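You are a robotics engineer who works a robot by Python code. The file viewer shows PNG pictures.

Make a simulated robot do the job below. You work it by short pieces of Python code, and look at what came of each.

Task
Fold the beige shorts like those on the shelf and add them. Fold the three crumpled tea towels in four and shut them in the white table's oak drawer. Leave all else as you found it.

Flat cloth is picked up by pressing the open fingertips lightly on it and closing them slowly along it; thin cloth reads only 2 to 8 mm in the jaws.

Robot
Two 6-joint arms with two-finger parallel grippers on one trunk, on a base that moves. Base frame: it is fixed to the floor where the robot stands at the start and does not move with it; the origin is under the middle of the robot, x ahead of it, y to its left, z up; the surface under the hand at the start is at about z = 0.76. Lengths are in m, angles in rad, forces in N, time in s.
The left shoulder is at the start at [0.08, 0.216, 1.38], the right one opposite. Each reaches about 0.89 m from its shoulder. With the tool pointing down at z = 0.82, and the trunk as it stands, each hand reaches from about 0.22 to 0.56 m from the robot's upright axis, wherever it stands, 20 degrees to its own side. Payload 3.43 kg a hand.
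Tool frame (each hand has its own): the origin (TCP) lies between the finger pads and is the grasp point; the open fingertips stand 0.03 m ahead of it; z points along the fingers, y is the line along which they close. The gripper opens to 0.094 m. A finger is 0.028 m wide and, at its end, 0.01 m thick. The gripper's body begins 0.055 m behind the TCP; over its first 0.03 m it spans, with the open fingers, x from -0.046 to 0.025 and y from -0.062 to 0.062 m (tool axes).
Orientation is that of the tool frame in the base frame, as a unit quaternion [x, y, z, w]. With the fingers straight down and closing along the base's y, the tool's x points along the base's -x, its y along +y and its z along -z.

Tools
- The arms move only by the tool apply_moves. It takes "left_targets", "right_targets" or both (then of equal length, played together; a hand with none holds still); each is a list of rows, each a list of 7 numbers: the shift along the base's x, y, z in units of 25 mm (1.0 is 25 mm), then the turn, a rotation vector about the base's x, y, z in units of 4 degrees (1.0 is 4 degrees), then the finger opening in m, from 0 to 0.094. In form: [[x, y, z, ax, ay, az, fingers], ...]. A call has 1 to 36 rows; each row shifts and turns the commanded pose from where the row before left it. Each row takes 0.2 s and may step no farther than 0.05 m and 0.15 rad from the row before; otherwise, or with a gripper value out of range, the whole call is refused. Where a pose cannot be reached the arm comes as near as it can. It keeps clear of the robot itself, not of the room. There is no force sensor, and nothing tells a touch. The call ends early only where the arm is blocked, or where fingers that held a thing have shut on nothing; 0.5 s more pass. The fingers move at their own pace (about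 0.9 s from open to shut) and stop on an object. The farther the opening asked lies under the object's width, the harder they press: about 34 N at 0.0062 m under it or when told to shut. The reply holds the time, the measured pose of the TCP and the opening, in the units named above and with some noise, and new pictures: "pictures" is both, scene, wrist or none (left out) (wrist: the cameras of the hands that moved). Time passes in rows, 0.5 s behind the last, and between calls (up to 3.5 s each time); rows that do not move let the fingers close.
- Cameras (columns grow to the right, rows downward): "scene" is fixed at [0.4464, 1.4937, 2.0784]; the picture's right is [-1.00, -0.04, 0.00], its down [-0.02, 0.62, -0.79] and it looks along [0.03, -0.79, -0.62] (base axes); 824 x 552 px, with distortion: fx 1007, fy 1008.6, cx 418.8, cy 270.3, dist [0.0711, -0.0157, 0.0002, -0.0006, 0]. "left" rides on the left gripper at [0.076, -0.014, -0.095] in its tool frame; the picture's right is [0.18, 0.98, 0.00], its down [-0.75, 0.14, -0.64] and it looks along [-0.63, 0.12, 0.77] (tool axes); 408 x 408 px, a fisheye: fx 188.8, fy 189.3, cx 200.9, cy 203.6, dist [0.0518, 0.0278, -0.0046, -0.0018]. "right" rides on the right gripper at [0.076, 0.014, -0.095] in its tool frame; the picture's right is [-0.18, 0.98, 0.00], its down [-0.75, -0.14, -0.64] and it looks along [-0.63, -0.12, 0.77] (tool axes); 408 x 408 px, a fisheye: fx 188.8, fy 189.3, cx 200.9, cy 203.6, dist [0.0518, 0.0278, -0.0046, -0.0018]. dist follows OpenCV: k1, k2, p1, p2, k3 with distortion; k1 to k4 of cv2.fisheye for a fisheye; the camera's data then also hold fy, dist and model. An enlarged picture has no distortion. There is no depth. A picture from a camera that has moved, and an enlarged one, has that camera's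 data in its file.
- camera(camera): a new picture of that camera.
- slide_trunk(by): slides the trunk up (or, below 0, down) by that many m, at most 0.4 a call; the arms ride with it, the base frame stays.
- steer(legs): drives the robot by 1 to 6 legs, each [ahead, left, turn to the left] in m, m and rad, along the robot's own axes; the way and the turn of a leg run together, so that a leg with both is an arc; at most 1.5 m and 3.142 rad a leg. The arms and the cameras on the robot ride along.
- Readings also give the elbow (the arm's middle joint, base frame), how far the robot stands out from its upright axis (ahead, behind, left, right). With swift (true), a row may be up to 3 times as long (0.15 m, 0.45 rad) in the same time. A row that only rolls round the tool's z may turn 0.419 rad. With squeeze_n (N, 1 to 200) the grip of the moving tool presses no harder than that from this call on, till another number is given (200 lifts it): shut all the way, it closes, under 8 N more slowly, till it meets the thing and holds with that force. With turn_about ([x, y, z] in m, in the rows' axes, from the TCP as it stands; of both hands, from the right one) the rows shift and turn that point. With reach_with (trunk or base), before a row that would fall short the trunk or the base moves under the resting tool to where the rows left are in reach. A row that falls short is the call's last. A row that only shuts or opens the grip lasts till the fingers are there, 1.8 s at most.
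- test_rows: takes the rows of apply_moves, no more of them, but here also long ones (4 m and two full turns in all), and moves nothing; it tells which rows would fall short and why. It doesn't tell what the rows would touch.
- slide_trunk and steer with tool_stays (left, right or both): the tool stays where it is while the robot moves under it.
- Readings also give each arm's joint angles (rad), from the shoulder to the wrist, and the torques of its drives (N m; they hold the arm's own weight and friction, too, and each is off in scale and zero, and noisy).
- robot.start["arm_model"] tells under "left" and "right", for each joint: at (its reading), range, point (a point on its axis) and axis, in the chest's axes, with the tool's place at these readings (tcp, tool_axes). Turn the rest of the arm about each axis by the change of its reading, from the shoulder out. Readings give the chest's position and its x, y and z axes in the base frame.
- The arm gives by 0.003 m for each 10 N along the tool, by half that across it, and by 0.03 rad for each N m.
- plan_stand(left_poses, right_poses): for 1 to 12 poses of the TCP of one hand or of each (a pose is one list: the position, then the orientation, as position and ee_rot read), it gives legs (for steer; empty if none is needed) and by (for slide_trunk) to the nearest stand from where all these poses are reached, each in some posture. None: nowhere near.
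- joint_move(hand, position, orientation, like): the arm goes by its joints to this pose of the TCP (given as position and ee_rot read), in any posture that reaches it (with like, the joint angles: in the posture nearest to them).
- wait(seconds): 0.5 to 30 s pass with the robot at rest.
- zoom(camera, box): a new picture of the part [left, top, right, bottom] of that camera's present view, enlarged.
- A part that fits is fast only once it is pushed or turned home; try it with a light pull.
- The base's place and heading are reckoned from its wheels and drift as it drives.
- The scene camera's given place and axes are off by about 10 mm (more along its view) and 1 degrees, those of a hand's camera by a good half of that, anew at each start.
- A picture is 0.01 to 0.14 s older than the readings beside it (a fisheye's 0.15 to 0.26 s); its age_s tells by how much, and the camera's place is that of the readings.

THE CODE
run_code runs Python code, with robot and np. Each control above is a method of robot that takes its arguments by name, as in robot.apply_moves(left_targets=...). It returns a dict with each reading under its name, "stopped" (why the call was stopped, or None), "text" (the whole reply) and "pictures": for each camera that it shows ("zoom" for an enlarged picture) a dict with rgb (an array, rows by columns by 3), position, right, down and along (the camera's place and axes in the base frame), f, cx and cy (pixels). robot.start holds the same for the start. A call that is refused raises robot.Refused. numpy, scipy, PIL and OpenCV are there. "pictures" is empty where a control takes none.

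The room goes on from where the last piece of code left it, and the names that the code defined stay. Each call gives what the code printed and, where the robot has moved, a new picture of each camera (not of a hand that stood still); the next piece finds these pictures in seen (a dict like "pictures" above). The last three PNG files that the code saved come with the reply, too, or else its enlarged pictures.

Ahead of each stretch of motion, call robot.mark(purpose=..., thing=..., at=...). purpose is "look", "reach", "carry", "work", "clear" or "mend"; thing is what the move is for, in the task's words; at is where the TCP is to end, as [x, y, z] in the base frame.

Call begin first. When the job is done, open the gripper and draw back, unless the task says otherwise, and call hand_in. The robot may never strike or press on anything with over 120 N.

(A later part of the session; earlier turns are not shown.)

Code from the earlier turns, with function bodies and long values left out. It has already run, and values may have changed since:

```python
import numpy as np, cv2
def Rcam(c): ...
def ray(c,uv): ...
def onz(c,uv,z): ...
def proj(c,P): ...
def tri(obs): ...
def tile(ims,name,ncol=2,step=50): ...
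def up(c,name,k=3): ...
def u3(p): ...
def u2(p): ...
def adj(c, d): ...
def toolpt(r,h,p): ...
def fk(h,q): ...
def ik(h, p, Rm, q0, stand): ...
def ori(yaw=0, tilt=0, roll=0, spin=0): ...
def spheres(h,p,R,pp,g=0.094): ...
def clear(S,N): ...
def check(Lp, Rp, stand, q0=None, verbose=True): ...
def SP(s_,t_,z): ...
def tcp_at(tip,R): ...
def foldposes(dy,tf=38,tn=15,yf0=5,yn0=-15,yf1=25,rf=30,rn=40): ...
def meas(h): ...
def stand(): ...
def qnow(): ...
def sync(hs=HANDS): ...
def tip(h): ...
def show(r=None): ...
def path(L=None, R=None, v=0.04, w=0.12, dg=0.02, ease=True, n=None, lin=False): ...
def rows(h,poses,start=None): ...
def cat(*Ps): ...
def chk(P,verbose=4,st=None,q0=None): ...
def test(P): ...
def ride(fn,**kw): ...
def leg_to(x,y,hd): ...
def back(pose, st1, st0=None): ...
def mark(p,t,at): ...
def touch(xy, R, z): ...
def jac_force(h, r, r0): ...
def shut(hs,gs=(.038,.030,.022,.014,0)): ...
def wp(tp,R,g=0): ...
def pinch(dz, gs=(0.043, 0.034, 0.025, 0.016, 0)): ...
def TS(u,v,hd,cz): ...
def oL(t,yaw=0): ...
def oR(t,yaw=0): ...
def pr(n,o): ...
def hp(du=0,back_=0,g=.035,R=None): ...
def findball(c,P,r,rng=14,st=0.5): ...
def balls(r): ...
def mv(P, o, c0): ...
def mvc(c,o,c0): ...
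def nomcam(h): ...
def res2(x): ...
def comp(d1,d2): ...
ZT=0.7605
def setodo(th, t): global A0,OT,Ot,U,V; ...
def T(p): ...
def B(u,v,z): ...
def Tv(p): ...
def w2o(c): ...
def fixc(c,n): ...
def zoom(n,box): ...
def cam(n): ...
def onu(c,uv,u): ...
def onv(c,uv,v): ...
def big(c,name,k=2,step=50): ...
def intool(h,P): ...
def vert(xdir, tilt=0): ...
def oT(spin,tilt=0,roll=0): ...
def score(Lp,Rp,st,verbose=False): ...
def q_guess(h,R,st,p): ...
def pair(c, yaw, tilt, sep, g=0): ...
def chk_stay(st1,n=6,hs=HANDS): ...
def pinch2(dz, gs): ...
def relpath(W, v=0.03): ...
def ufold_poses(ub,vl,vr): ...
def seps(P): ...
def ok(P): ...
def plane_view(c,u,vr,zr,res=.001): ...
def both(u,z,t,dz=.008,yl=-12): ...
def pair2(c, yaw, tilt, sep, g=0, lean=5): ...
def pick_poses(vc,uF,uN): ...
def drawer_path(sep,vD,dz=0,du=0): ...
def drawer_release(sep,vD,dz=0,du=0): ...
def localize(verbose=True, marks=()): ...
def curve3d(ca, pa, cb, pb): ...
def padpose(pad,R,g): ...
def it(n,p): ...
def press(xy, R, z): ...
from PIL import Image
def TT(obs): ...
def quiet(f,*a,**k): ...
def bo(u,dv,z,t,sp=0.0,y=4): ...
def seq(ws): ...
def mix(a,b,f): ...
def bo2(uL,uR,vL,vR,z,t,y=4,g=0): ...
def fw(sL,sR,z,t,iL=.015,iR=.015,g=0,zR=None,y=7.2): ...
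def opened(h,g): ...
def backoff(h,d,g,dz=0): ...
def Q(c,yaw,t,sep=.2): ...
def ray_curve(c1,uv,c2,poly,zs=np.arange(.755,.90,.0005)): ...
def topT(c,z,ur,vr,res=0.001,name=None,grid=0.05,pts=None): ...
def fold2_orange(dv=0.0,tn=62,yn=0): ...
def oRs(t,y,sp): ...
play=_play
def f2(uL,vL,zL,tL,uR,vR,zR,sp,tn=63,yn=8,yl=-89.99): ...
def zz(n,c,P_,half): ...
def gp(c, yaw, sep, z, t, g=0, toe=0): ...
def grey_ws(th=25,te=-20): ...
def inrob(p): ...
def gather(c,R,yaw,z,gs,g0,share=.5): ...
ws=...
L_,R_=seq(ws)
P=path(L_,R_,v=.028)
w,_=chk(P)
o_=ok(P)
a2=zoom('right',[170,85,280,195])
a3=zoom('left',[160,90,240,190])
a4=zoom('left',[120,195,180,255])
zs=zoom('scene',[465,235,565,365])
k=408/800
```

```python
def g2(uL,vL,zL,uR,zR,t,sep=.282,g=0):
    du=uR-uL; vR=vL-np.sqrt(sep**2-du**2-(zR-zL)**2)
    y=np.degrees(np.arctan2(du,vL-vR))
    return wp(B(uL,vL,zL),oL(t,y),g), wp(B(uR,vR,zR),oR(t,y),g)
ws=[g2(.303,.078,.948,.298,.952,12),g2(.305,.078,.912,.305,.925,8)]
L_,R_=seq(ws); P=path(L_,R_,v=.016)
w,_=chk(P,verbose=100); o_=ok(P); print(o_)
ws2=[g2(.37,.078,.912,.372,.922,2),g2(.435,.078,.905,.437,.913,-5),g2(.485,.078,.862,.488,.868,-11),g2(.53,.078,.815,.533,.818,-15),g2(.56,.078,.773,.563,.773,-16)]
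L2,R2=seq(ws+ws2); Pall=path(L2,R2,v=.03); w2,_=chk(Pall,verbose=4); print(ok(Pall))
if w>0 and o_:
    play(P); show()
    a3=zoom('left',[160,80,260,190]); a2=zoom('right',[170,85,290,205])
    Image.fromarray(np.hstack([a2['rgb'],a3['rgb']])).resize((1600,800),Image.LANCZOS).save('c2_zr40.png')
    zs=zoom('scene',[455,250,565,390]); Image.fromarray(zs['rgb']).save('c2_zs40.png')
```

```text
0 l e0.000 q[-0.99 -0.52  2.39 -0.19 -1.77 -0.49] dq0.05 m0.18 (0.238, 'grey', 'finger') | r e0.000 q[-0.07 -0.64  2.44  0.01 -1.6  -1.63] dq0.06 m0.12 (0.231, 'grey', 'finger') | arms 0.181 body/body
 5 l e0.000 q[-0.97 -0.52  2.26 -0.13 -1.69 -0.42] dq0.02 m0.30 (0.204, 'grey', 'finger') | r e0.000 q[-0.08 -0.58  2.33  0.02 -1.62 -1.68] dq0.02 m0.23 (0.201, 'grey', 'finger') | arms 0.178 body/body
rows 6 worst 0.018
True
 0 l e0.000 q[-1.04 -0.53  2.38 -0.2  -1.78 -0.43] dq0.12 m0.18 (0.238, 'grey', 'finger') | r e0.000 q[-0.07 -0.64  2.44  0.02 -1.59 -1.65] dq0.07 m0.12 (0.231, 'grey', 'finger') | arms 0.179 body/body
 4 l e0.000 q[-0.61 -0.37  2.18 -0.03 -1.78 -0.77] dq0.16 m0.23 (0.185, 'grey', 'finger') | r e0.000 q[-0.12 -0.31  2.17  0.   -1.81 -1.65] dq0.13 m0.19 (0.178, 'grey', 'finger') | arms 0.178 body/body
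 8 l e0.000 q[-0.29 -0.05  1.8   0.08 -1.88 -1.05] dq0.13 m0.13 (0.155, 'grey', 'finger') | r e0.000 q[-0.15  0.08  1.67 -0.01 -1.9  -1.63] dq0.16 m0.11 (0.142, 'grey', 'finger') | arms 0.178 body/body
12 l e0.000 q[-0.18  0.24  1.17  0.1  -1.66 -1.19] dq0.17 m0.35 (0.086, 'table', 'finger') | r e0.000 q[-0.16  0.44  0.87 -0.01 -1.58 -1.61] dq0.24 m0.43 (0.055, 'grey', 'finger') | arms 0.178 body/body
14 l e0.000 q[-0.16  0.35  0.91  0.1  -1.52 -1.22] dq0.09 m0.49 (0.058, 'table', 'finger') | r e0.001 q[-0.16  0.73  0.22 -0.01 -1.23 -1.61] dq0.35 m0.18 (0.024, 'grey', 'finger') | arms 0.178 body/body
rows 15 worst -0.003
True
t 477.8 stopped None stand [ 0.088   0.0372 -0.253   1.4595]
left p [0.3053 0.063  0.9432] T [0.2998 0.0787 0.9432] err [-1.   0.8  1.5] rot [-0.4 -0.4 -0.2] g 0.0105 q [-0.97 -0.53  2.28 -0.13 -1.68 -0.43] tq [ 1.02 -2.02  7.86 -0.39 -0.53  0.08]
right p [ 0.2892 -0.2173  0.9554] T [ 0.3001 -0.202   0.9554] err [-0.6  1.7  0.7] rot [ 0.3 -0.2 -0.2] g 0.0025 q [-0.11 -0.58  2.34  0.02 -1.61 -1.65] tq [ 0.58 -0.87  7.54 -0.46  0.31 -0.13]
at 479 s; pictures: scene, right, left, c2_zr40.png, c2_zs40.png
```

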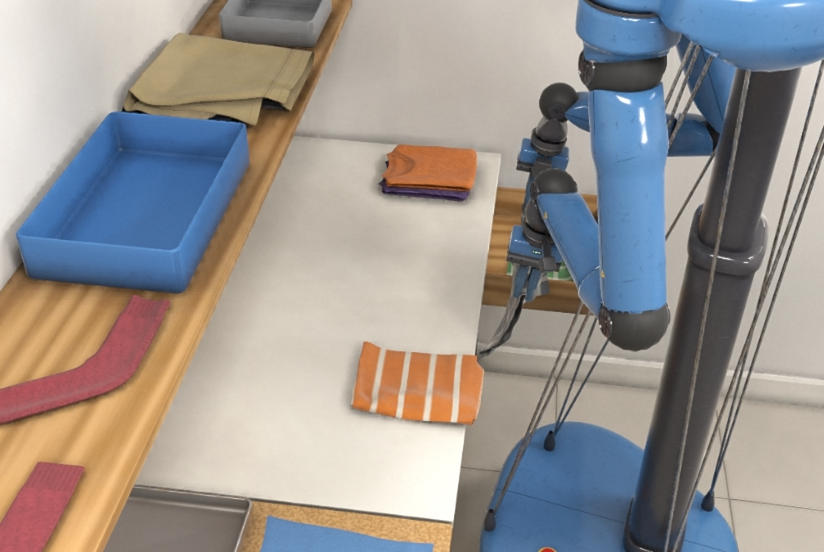

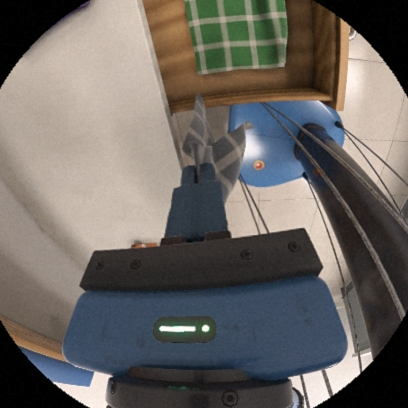

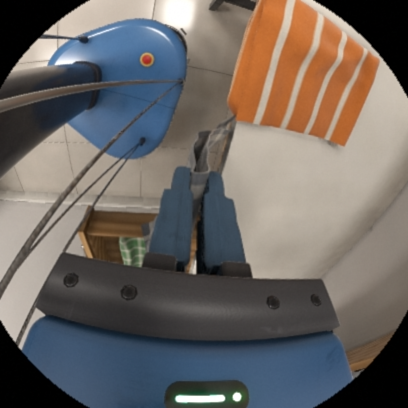

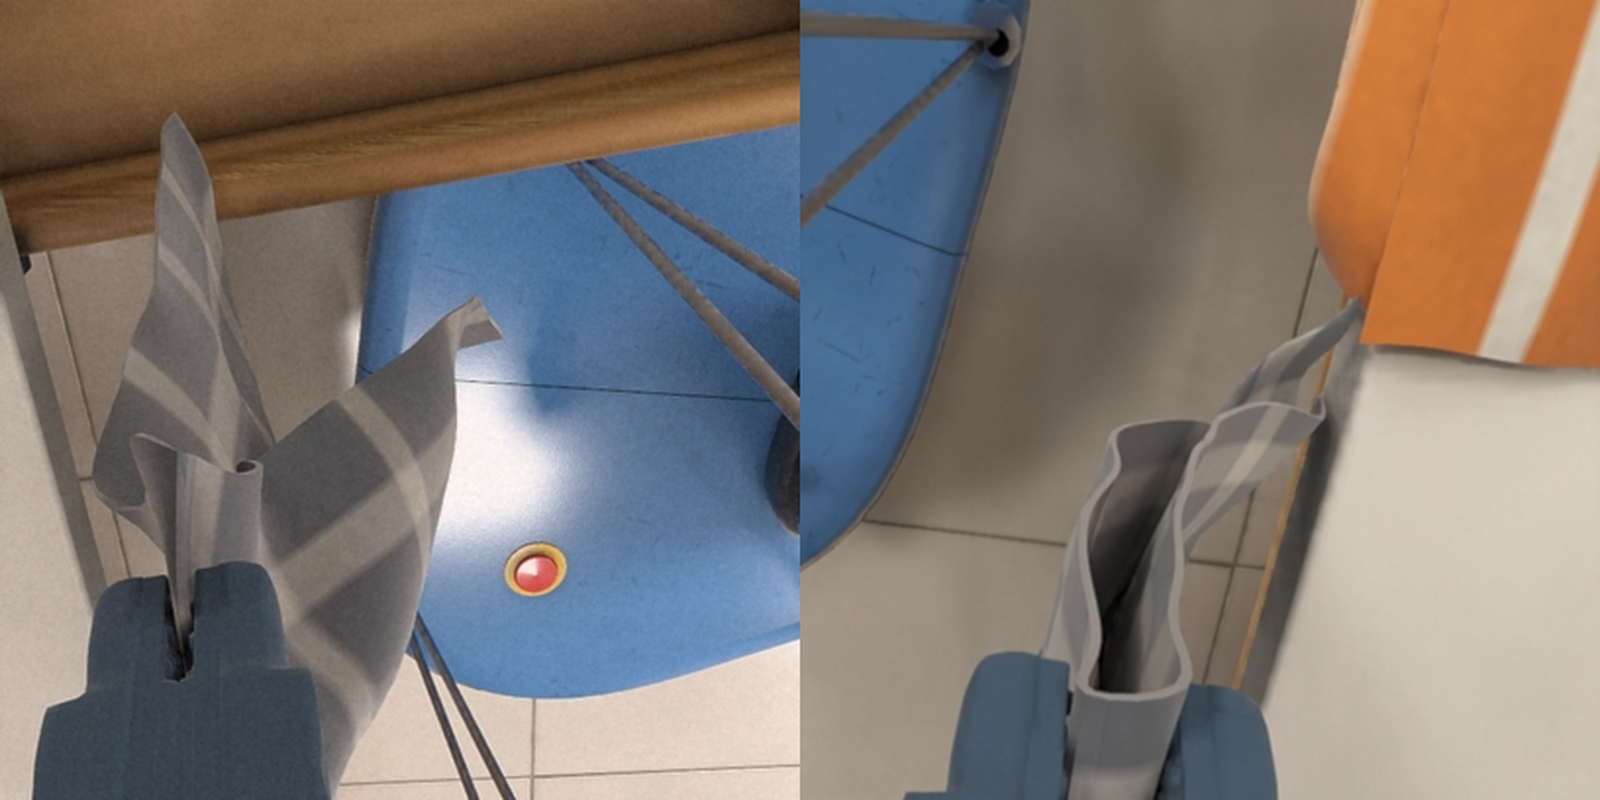

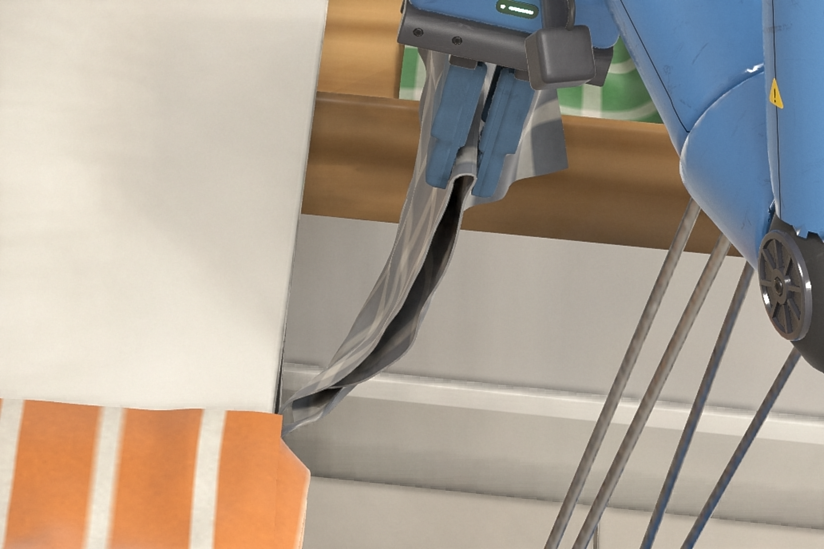

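```python
k=408/800
for uv in [(290,403),(293,398)]:
    print('farcorner',TT([(zs,uv),(a3,(520*k,403*k))]))
print('bend',TT([(zs,(335,388)),(a3,(425*k,408*k))]))
print('link',TT([(zs,(284,432)),(a3,(558*k,298*k))]))
z2=zoom('scene',[470,320,515,365]); Image.fromarray(z2['rgb']).save('c2_zs41.png')
```

```text
farcorner (array([0.3745, 0.0824, 0.7619]), array([0.0006, 0.0006]))
farcorner (array([0.373 , 0.0835, 0.7663]), array([0.0004, 0.0004]))
bend (array([0.3515, 0.0801, 0.7715]), array([0.0013, 0.0013]))
link (array([0.3755, 0.1057, 0.7639]), array([0.0006, 0.0006]))
at 479 s; pictures: c2_zs41.png
```

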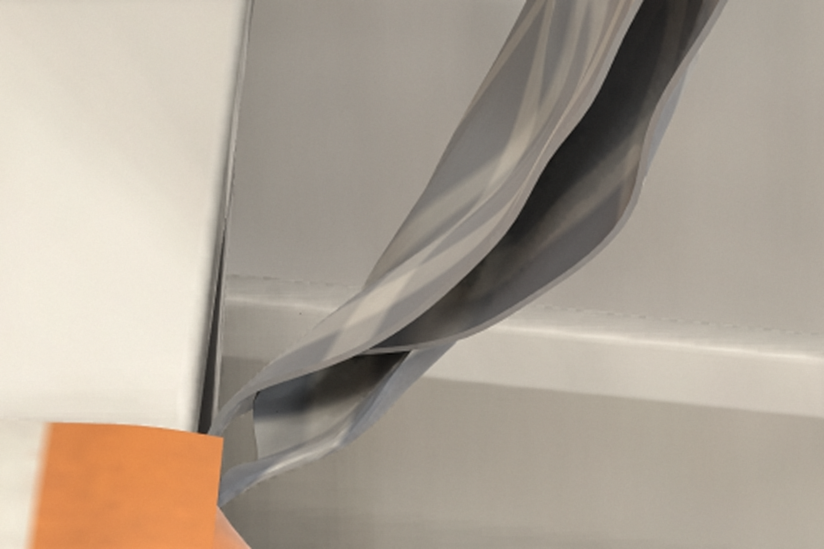

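```python
ws=[g2(.308,.078,.882,.310,.912,6,.281),g2(.35,.078,.878,.352,.908,3,.281)]
L_,R_=seq(ws); P=path(L_,R_,v=.018)
w,_=chk(P,verbose=100); o_=ok(P); print(o_)
if w>0 and o_:
    play(P); show()
    a3=zoom('left',[140,80,260,200])
    Image.fromarray(a3['rgb']).resize((700,700),Image.LANCZOS).save('c2_zr42.png')
    zs=zoom('scene',[455,270,545,390]); Image.fromarray(zs['rgb']).save('c2_zs42.png')
```

```text
0 l e0.000 q[-0.96 -0.52  2.23 -0.12 -1.66 -0.43] dq0.04 m0.33 (0.197, 'grey', 'finger') | r e0.000 q[-0.09 -0.57  2.32  0.01 -1.62 -1.68] dq0.02 m0.25 (0.198, 'grey', 'finger') | arms 0.178 body/body
 5 l e0.000 q[-0.68 -0.42  2.1  -0.04 -1.65 -0.7 ] dq0.04 m0.36 (0.158, 'grey', 'finger') | r e0.000 q[-0.13 -0.38  2.17  0.   -1.74 -1.64] dq0.03 m0.27 (0.168, 'grey', 'finger') | arms 0.177 body/body
rows 6 worst 0.037
True
t 480.6 stopped None stand [ 0.088   0.0372 -0.253   1.4595]
left p [0.3529 0.0603 0.9083] T [0.3475 0.0788 0.9083] err [-0.9  0.9  0.3] rot [-0.2 -0.1 -0.1] g 0.0105 q [-0.66 -0.43  2.11 -0.04 -1.64 -0.71] tq [ 1.54 -0.27  8.37 -0.43 -0.5   0.02]
right p [ 0.339  -0.2186  0.9386] T [ 0.3499 -0.2004  0.9386] err [-0.5  1.   0.6] rot [-0.  -0.2 -0.2] g 0.0025 q [-0.15 -0.38  2.17  0.   -1.74 -1.62] tq [ 0.05  2.6   7.03 -0.38  0.16 -0.07]
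at 482 s; pictures: scene, right, left, c2_zr42.png, c2_zs42.png
```

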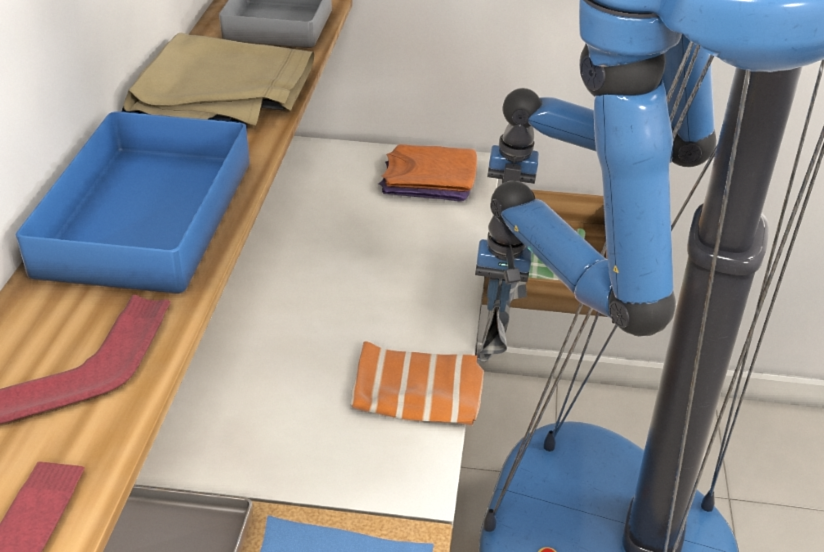

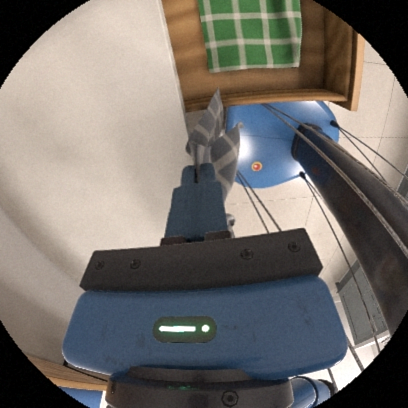

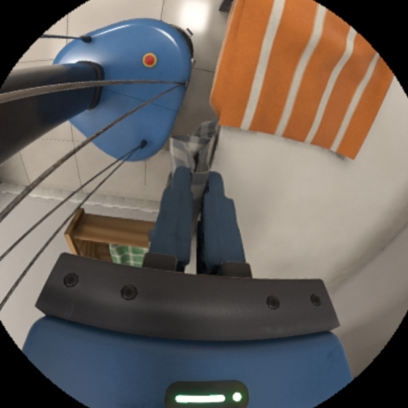

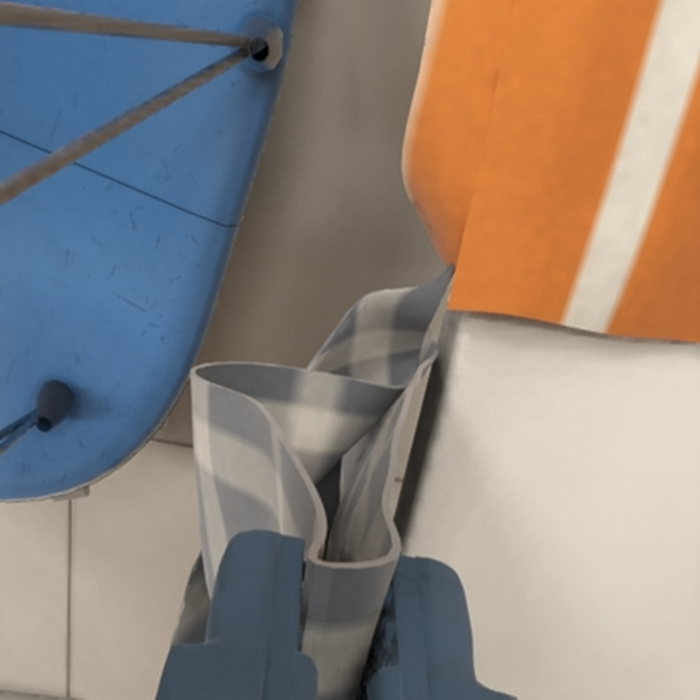

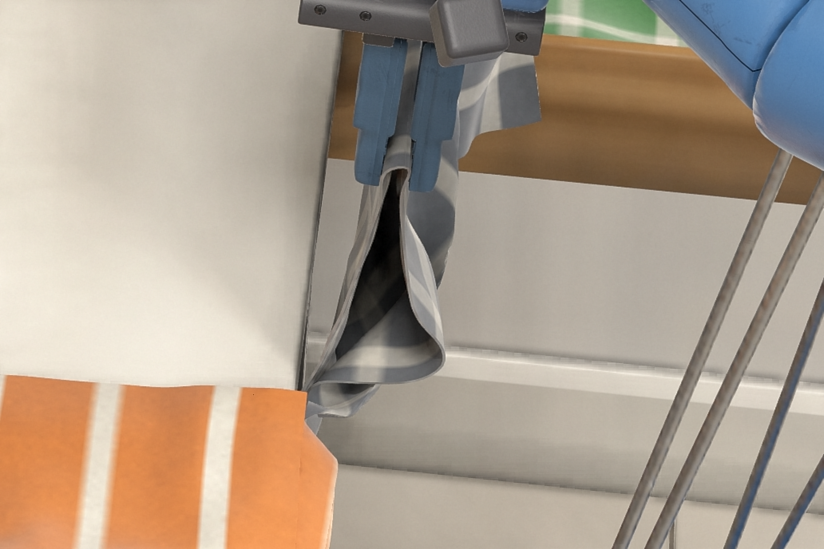

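```python
ws2=[g2(.395,.078,.897,.397,.912,0,.281),g2(.44,.078,.897,.442,.908,-5,.281),g2(.487,.078,.86,.49,.868,-10,.281),g2(.53,.078,.815,.533,.818,-13,.281),g2(.557,.078,.773,.558,.773,-13,.281)]
L2,R2=seq(ws2); P=path(L2,R2,v=.026); w,_=chk(P,verbose=4); o_=ok(P); print(o_)
if w>0 and o_:
    mark('work','grey tea towel',B(.557,-.06,.773))
    play(P); show()
    r=cam('right'); l=cam('left')
    Image.fromarray(np.hstack([l['rgb'],r['rgb']])).resize((1632,816),Image.LANCZOS).save('c2_lr43.png')
    zs=zoom('scene',[345,220,515,430]); Image.fromarray(zs['rgb']).save('c2_zs43.png')
```

```text
0 l e0.000 q[-0.64 -0.39  2.1  -0.03 -1.68 -0.74] dq0.04 m0.33 (0.161, 'grey', 'finger') | r e0.000 q[-0.13 -0.34  2.15  0.   -1.76 -1.64] dq0.04 m0.24 (0.167, 'grey', 'finger') | arms 0.177 body/body
 4 l e0.000 q[-0.35 -0.13  1.93  0.05 -1.88 -1.01] dq0.07 m0.13 (0.168, 'grey', 'finger') | r e0.000 q[-0.15 -0.01  1.84 -0.01 -1.92 -1.63] dq0.10 m0.09 (0.16, 'grey', 'finger') | arms 0.177 body/body
 8 l e0.000 q[-0.22  0.1   1.47  0.09 -1.75 -1.14] dq0.12 m0.25 (0.114, 'grey', 'finger') | r e0.000 q[-0.16  0.26  1.28 -0.01 -1.74 -1.62] dq0.15 m0.27 (0.092, 'grey', 'finger') | arms 0.177 body/body
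12 l e0.000 q[-0.18  0.29  1.01  0.08 -1.51 -1.21] dq0.07 m0.50 (0.059, 'table', 'finger') | r e0.000 q[-0.16  0.53  0.61 -0.01 -1.37 -1.6 ] dq0.12 m0.58 (0.025, 'grey', 'finger') | arms 0.177 body/body
rows 13 worst 0.013
True
t 485.5 stopped None stand [ 0.088   0.0372 -0.253   1.4595]
left p [0.5687 0.0475 0.8027] T [0.5636 0.0787 0.8027] err [-0.1  0.6  0.5] rot [-0.2 -0.2 -0. ] g 0.0076 q [-0.17  0.28  1.02  0.08 -1.51 -1.22] tq [ 1.18  9.35  6.95 -0.47 -0.48  0.14]
right p [ 0.5537 -0.2328  0.8025] T [ 0.565  -0.202   0.8025] err [0.4 0.9 0.3] rot [ 0.1 -0.  -0.2] g 0.0025 q [-0.17  0.54  0.61 -0.   -1.37 -1.6 ] tq [ 1.14 15.69  6.12 -0.5  -0.41 -0.07]
at 486 s; pictures: scene, right, left, c2_lr43.png, c2_zs43.png
```

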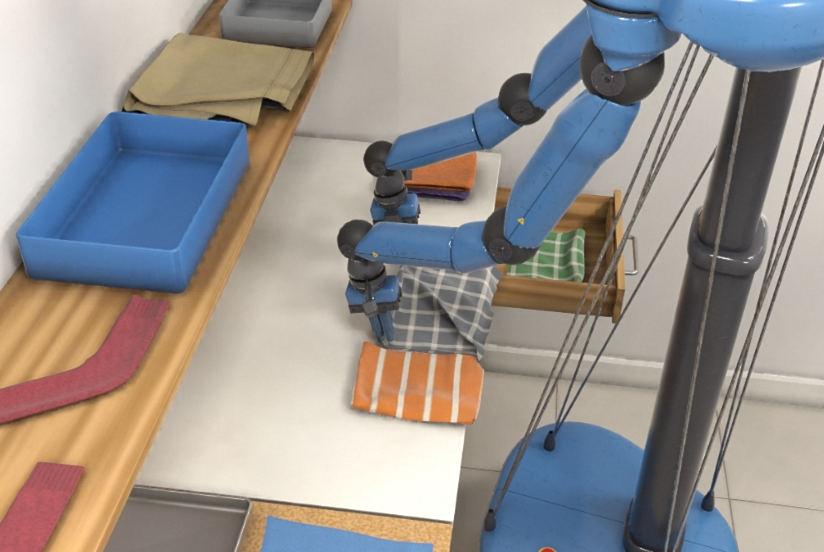

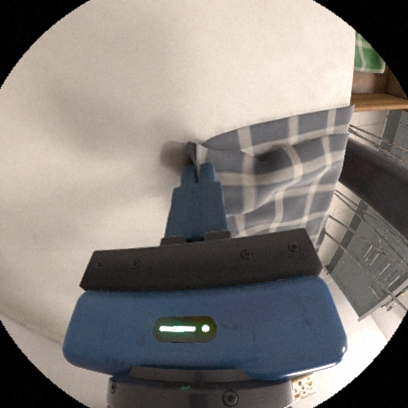

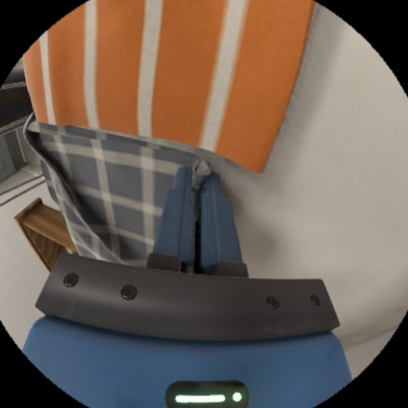

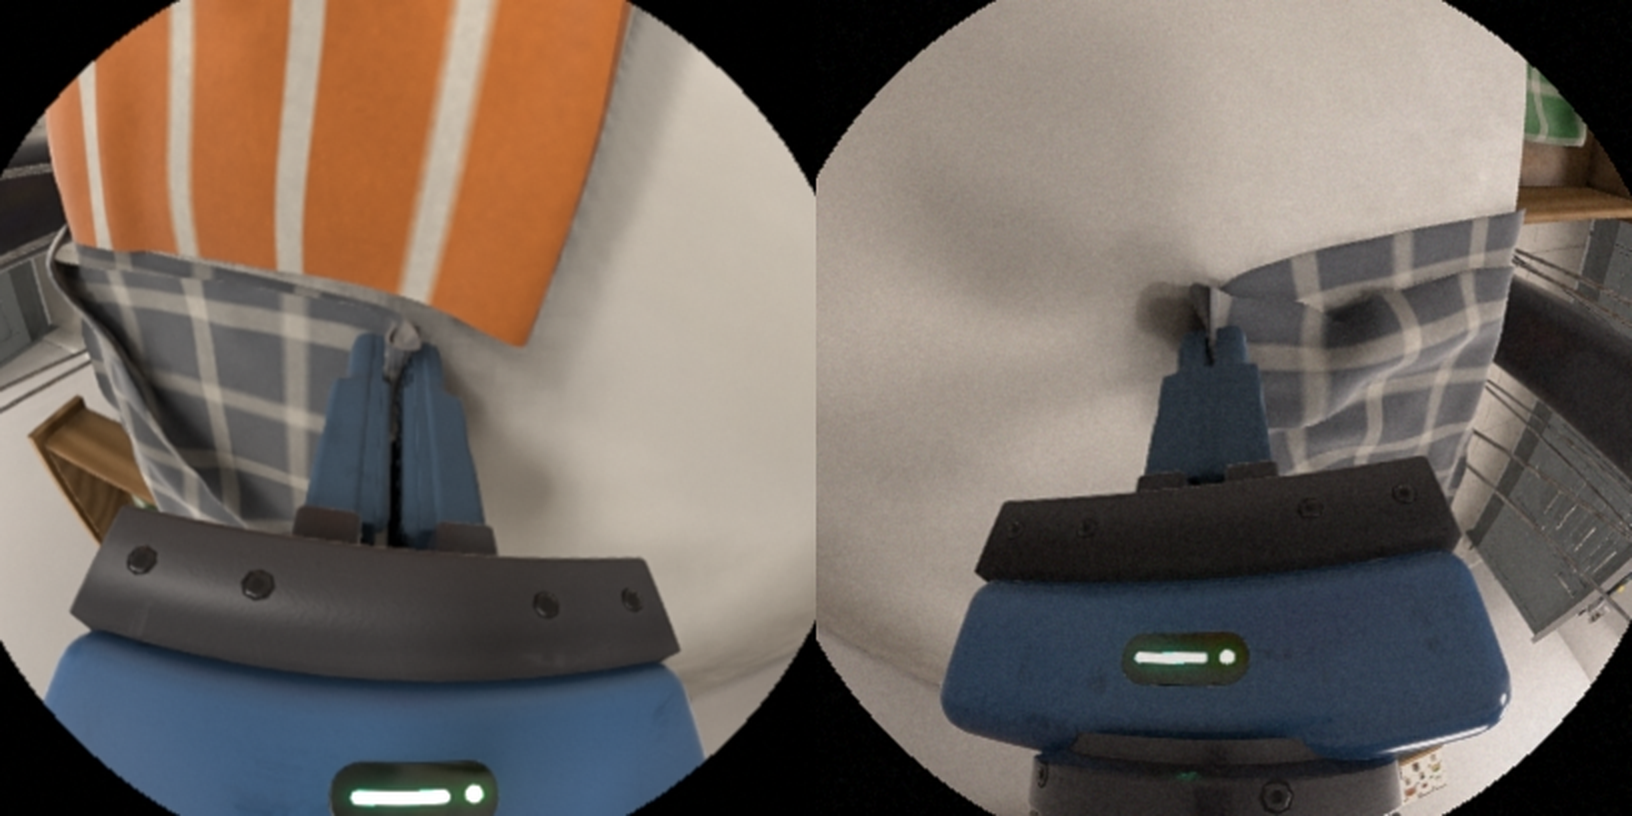

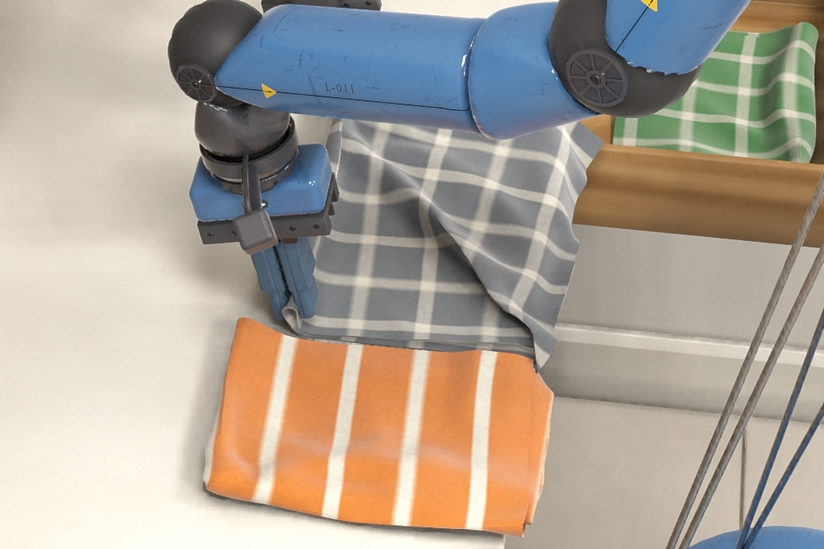

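```python
mark('work','grey tea towel',B(.50,-.06,.80))
play({'left':[opened('left',.022)],'right':[opened('right',.018)]})
L_=[backoff('left',.035,.02),wp(B(.505,.055,.812),oL(4,0),.013)]
R_=[backoff('right',.035,.018),wp(B(.505,-.18,.812),oR(4,0),.013)]
P=path(L_,R_,v=.028); w,_=chk(P,verbose=100); o_=ok(P); print(o_)
if w>0 and o_:
    play(P); show()
    r=cam('right'); l=cam('left')
    a3=zoom('left',[10,60,290,340]); a2=zoom('right',[118,40,398,320])
    Image.fromarray(np.hstack([a3['rgb'],a2['rgb']])).resize((1632,816),Image.LANCZOS).save('c2_lr44.png')
    zs=zoom('scene',[345,220,515,430]); Image.fromarray(zs['rgb']).save('c2_zs44.png')
    ims=[topT(c,ZT+.004,(0.32,0.64),(-0.28,0.18),res=0.0007) for c in (zs,l,r)]
    Image.fromarray(np.vstack(ims)).save('c2_top44.png')
```

```text
0 l e0.000 q[-0.17  0.29  1.05  0.08 -1.55 -1.21] dq0.04 m0.45 (0.069, 'table', 'finger') | r e0.000 q[-0.16  0.52  0.68 -0.01 -1.43 -1.6 ] dq0.07 m0.58 (0.036, 'grey', 'finger') | arms 0.177 body/body
 5 l e0.000 q[-0.37 -0.04  1.57 -0.04 -1.47 -1.  ] dq0.05 m0.53 (0.083, 'grey', 'finger') | r e0.000 q[-0.21  0.04  1.48 -0.   -1.45 -1.55] dq0.08 m0.56 (0.065, 'grey', 'finger') | arms 0.131 body/body
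rows 6 worst 0.036
True
t 489.4 stopped None stand [ 0.088   0.0372 -0.253   1.4595]
left p [0.5064 0.028  0.8422] T [0.5026 0.0556 0.8422] err [-0.3  0.6  0.3] rot [-0.  -0.2 -0.1] g 0.0126 q [-0.36 -0.05  1.58 -0.04 -1.47 -1.01] tq [ 0.88  5.84  8.41 -0.12  0.01  0.06]
right p [ 0.4923 -0.2062  0.8425] T [ 0.5022 -0.1791  0.8425] err [-0.7  1.   0.6] rot [-0.3  0.  -0.1] g 0.0128 q [-0.23  0.04  1.48 -0.01 -1.45 -1.54] tq [ 0.34  9.26  7.11  0.09  0.18 -0.12]
at 489 s; pictures: scene, right, left, c2_lr44.png, c2_zs44.png, c2_top44.png
```

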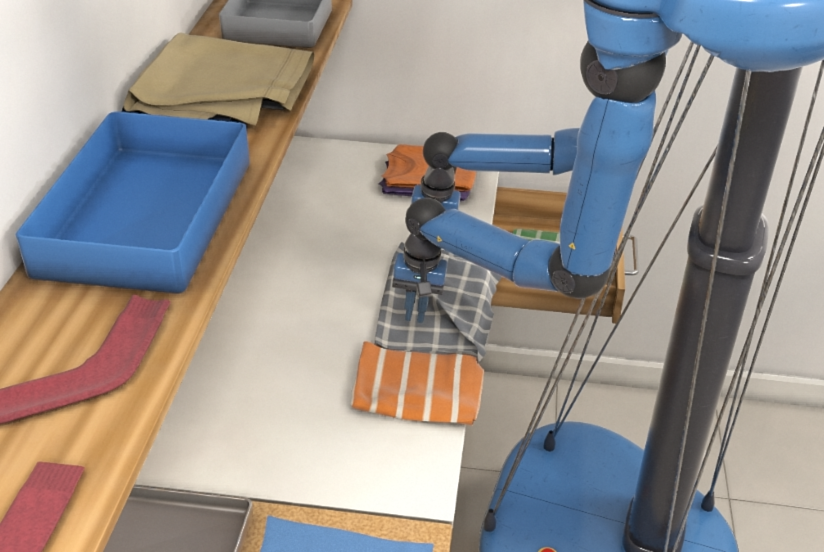

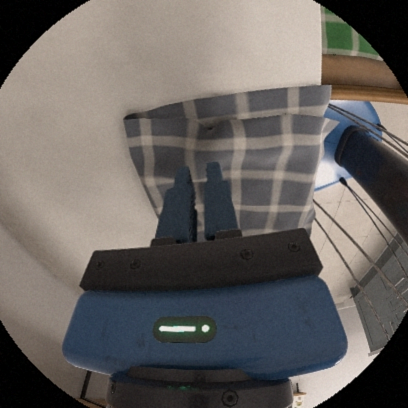

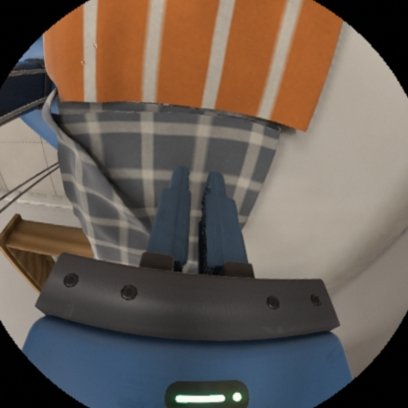

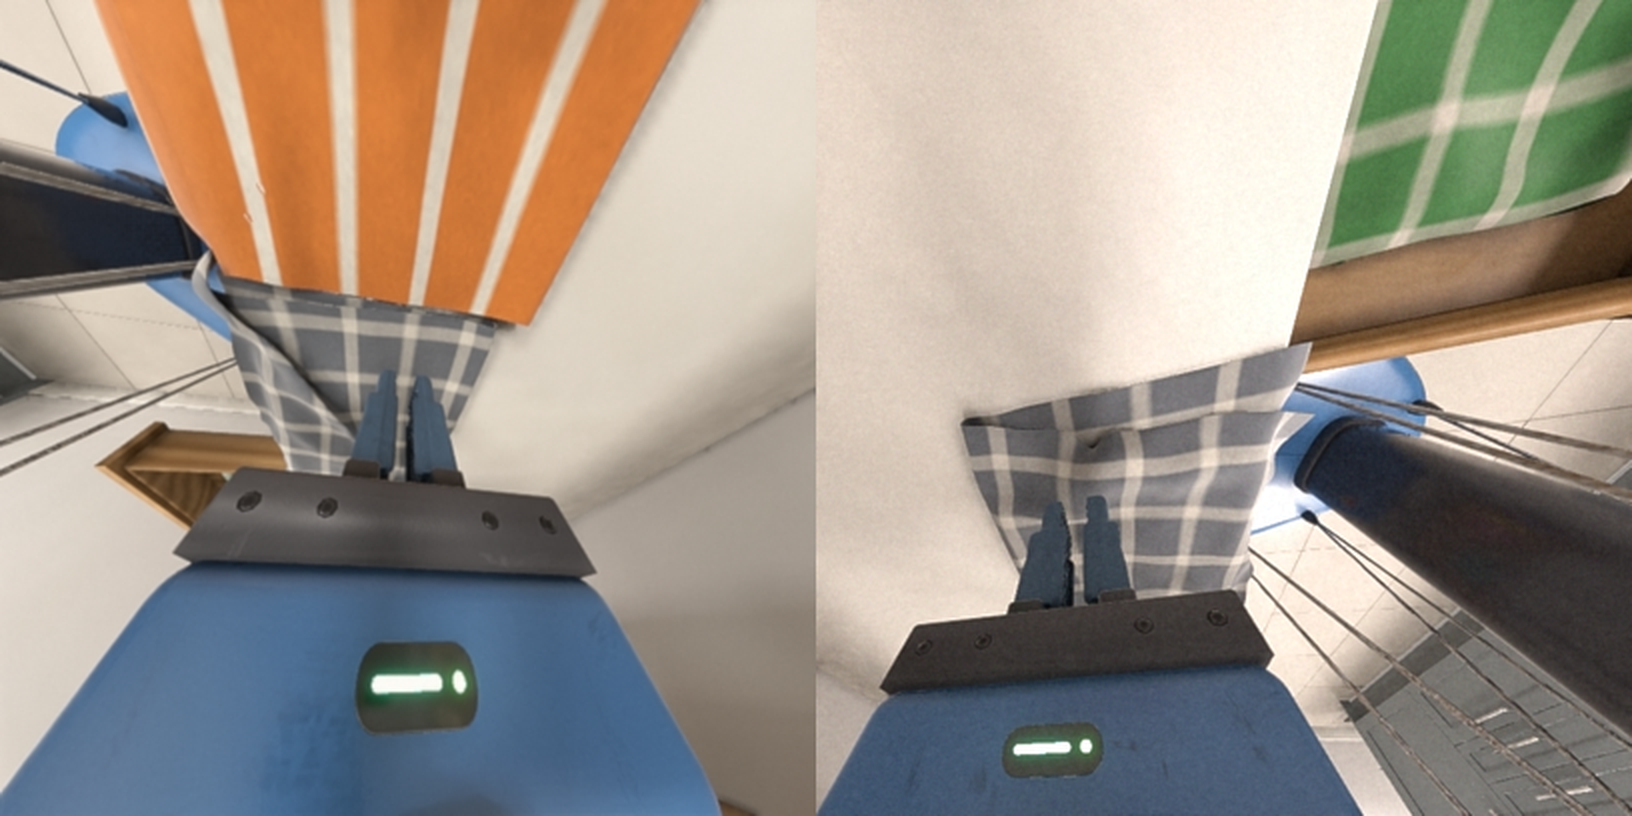

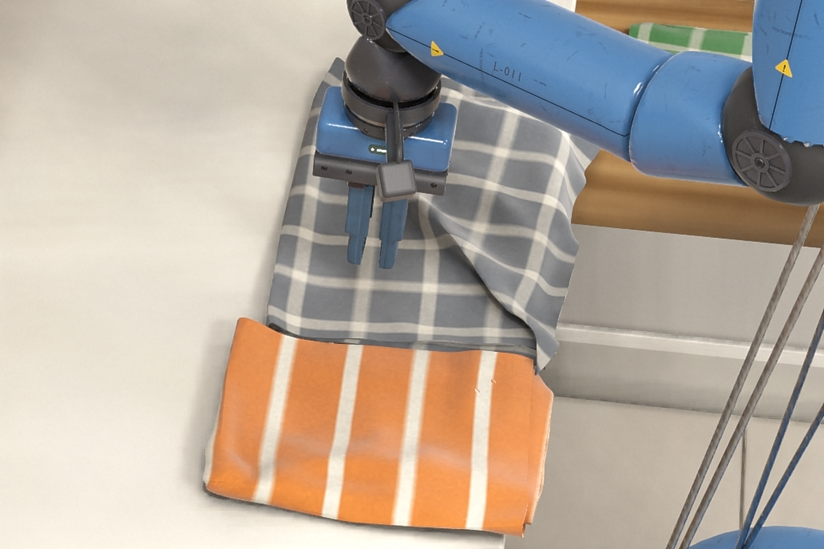

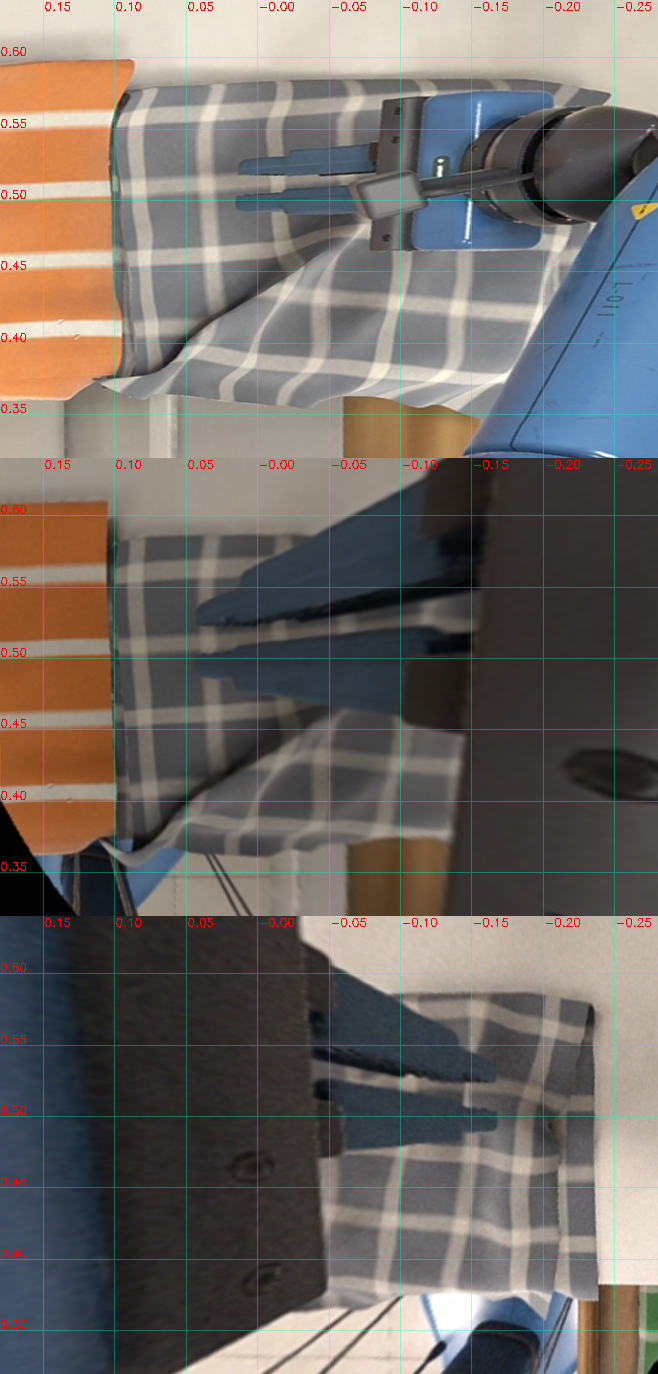

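```python
DL,DR=oL(0,0),oR(0,0)
P=path([wp(B(.512,.058,.785),DL,.013),wp(B(.512,.058,.7615),DL,.013)],[wp(B(.525,-.168,.785),DR,.013),wp(B(.525,-.168,.7615),DR,.013)],v=.016)
w,_=chk(P,verbose=100)
play(P); show()
P=path([wp(B(.559,.058,.7615),DL,.013)],[wp(B(.559,-.186,.7615),DR,.013)],v=.01)
w,_=chk(P,verbose=100)
if w>0:
    play(P); show()
    r=cam('right'); l=cam('left')
    a3=zoom('left',[0,60,290,350]); a2=zoom('right',[118,40,408,330])
    Image.fromarray(np.hstack([a3['rgb'],a2['rgb']])).resize((1632,816),Image.LANCZOS).save('c2_lr45.png')
    zs=zoom('scene',[345,220,515,430]); Image.fromarray(zs['rgb']).save('c2_zs45.png')
    ims=[topT(c,ZT+.004,(0.32,0.64),(-0.28,0.18),res=0.0007) for c in (zs,l,r)]
    Image.fromarray(np.vstack(ims)).save('c2_top45.png')
```

```text
0 l e0.000 q[-0.37 -0.03  1.55 -0.03 -1.47 -1.01] dq0.03 m0.54 (0.081, 'grey', 'finger') | r e0.000 q[-0.22  0.06  1.44 -0.   -1.45 -1.55] dq0.04 m0.56 (0.062, 'grey', 'finger') | arms 0.129 body/body
 5 l e0.000 q[-0.33  0.04  1.32 -0.   -1.36 -1.05] dq0.03 m0.65 (0.049, 'table', 'finger') | r e0.000 q[-0.24  0.19  1.13  0.   -1.32 -1.52] dq0.03 m0.69 (0.015, 'grey', 'finger') | arms 0.122 body/body
rows 6 worst 0.015
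t 491.0 stopped None stand [ 0.088   0.0372 -0.253   1.4597]
left p [0.5163 0.0307 0.7926] T [0.5123 0.0588 0.7926] err [0.3 0.8 1.1] rot [-0.1 -0.1 -0.1] g 0.0126 q [-0.32  0.04  1.32  0.   -1.36 -1.06] tq [ 0.58  6.09  6.6  -0.11  0.02  0.08]
right p [ 0.5156 -0.1959  0.7926] T [ 0.5249 -0.1674  0.7926] err [-0.1  0.6  1.1] rot [ 0.1  0.1 -0.1] g 0.0128 q [-0.25  0.2   1.13  0.   -1.32 -1.52] tq [ 0.19 10.66  5.53  0.1   0.16 -0.11]
 0 l e0.000 q[-0.33  0.05  1.3  -0.   -1.36 -1.05] dq0.02 m0.65 (0.049, 'table', 'finger') | r e0.000 q[-0.24  0.2   1.11  0.   -1.32 -1.53] dq0.01 m0.69 (0.015, 'grey', 'finger') | arms 0.124 body/body
 6 l e0.000 q[-0.27  0.17  1.16 -0.   -1.33 -1.1 ] dq0.01 m0.68 (0.049, 'table', 'finger') | r e0.000 q[-0.2   0.31  0.96  0.   -1.27 -1.57] dq0.01 m0.74 (0.015, 'grey', 'finger') | arms 0.140 body/body
rows 7 worst 0.015
t 492.8 stopped None stand [ 0.088   0.0372 -0.253   1.4595]
left p [0.5626 0.0271 0.7926] T [0.5587 0.0579 0.7926] err [-0.3 -0.   1.1] rot [-0.3  0.  -0.1] g 0.0126 q [-0.26  0.17  1.17  0.   -1.33 -1.12] tq [ 1.59  7.24  6.9  -0.47  0.05  0.1 ]
right p [ 0.5486 -0.2154  0.7928] T [ 0.5589 -0.185   0.7928] err [-0.   1.   1.3] rot [ 0.2  0.1 -0.1] g 0.0128 q [-0.2   0.31  0.96  0.   -1.28 -1.56] tq [ 1.34 12.88  5.7  -0.41  0.29 -0.09]
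at 493 s; pictures: scene, right, left, c2_lr45.png, c2_zs45.png, c2_top45.png
```

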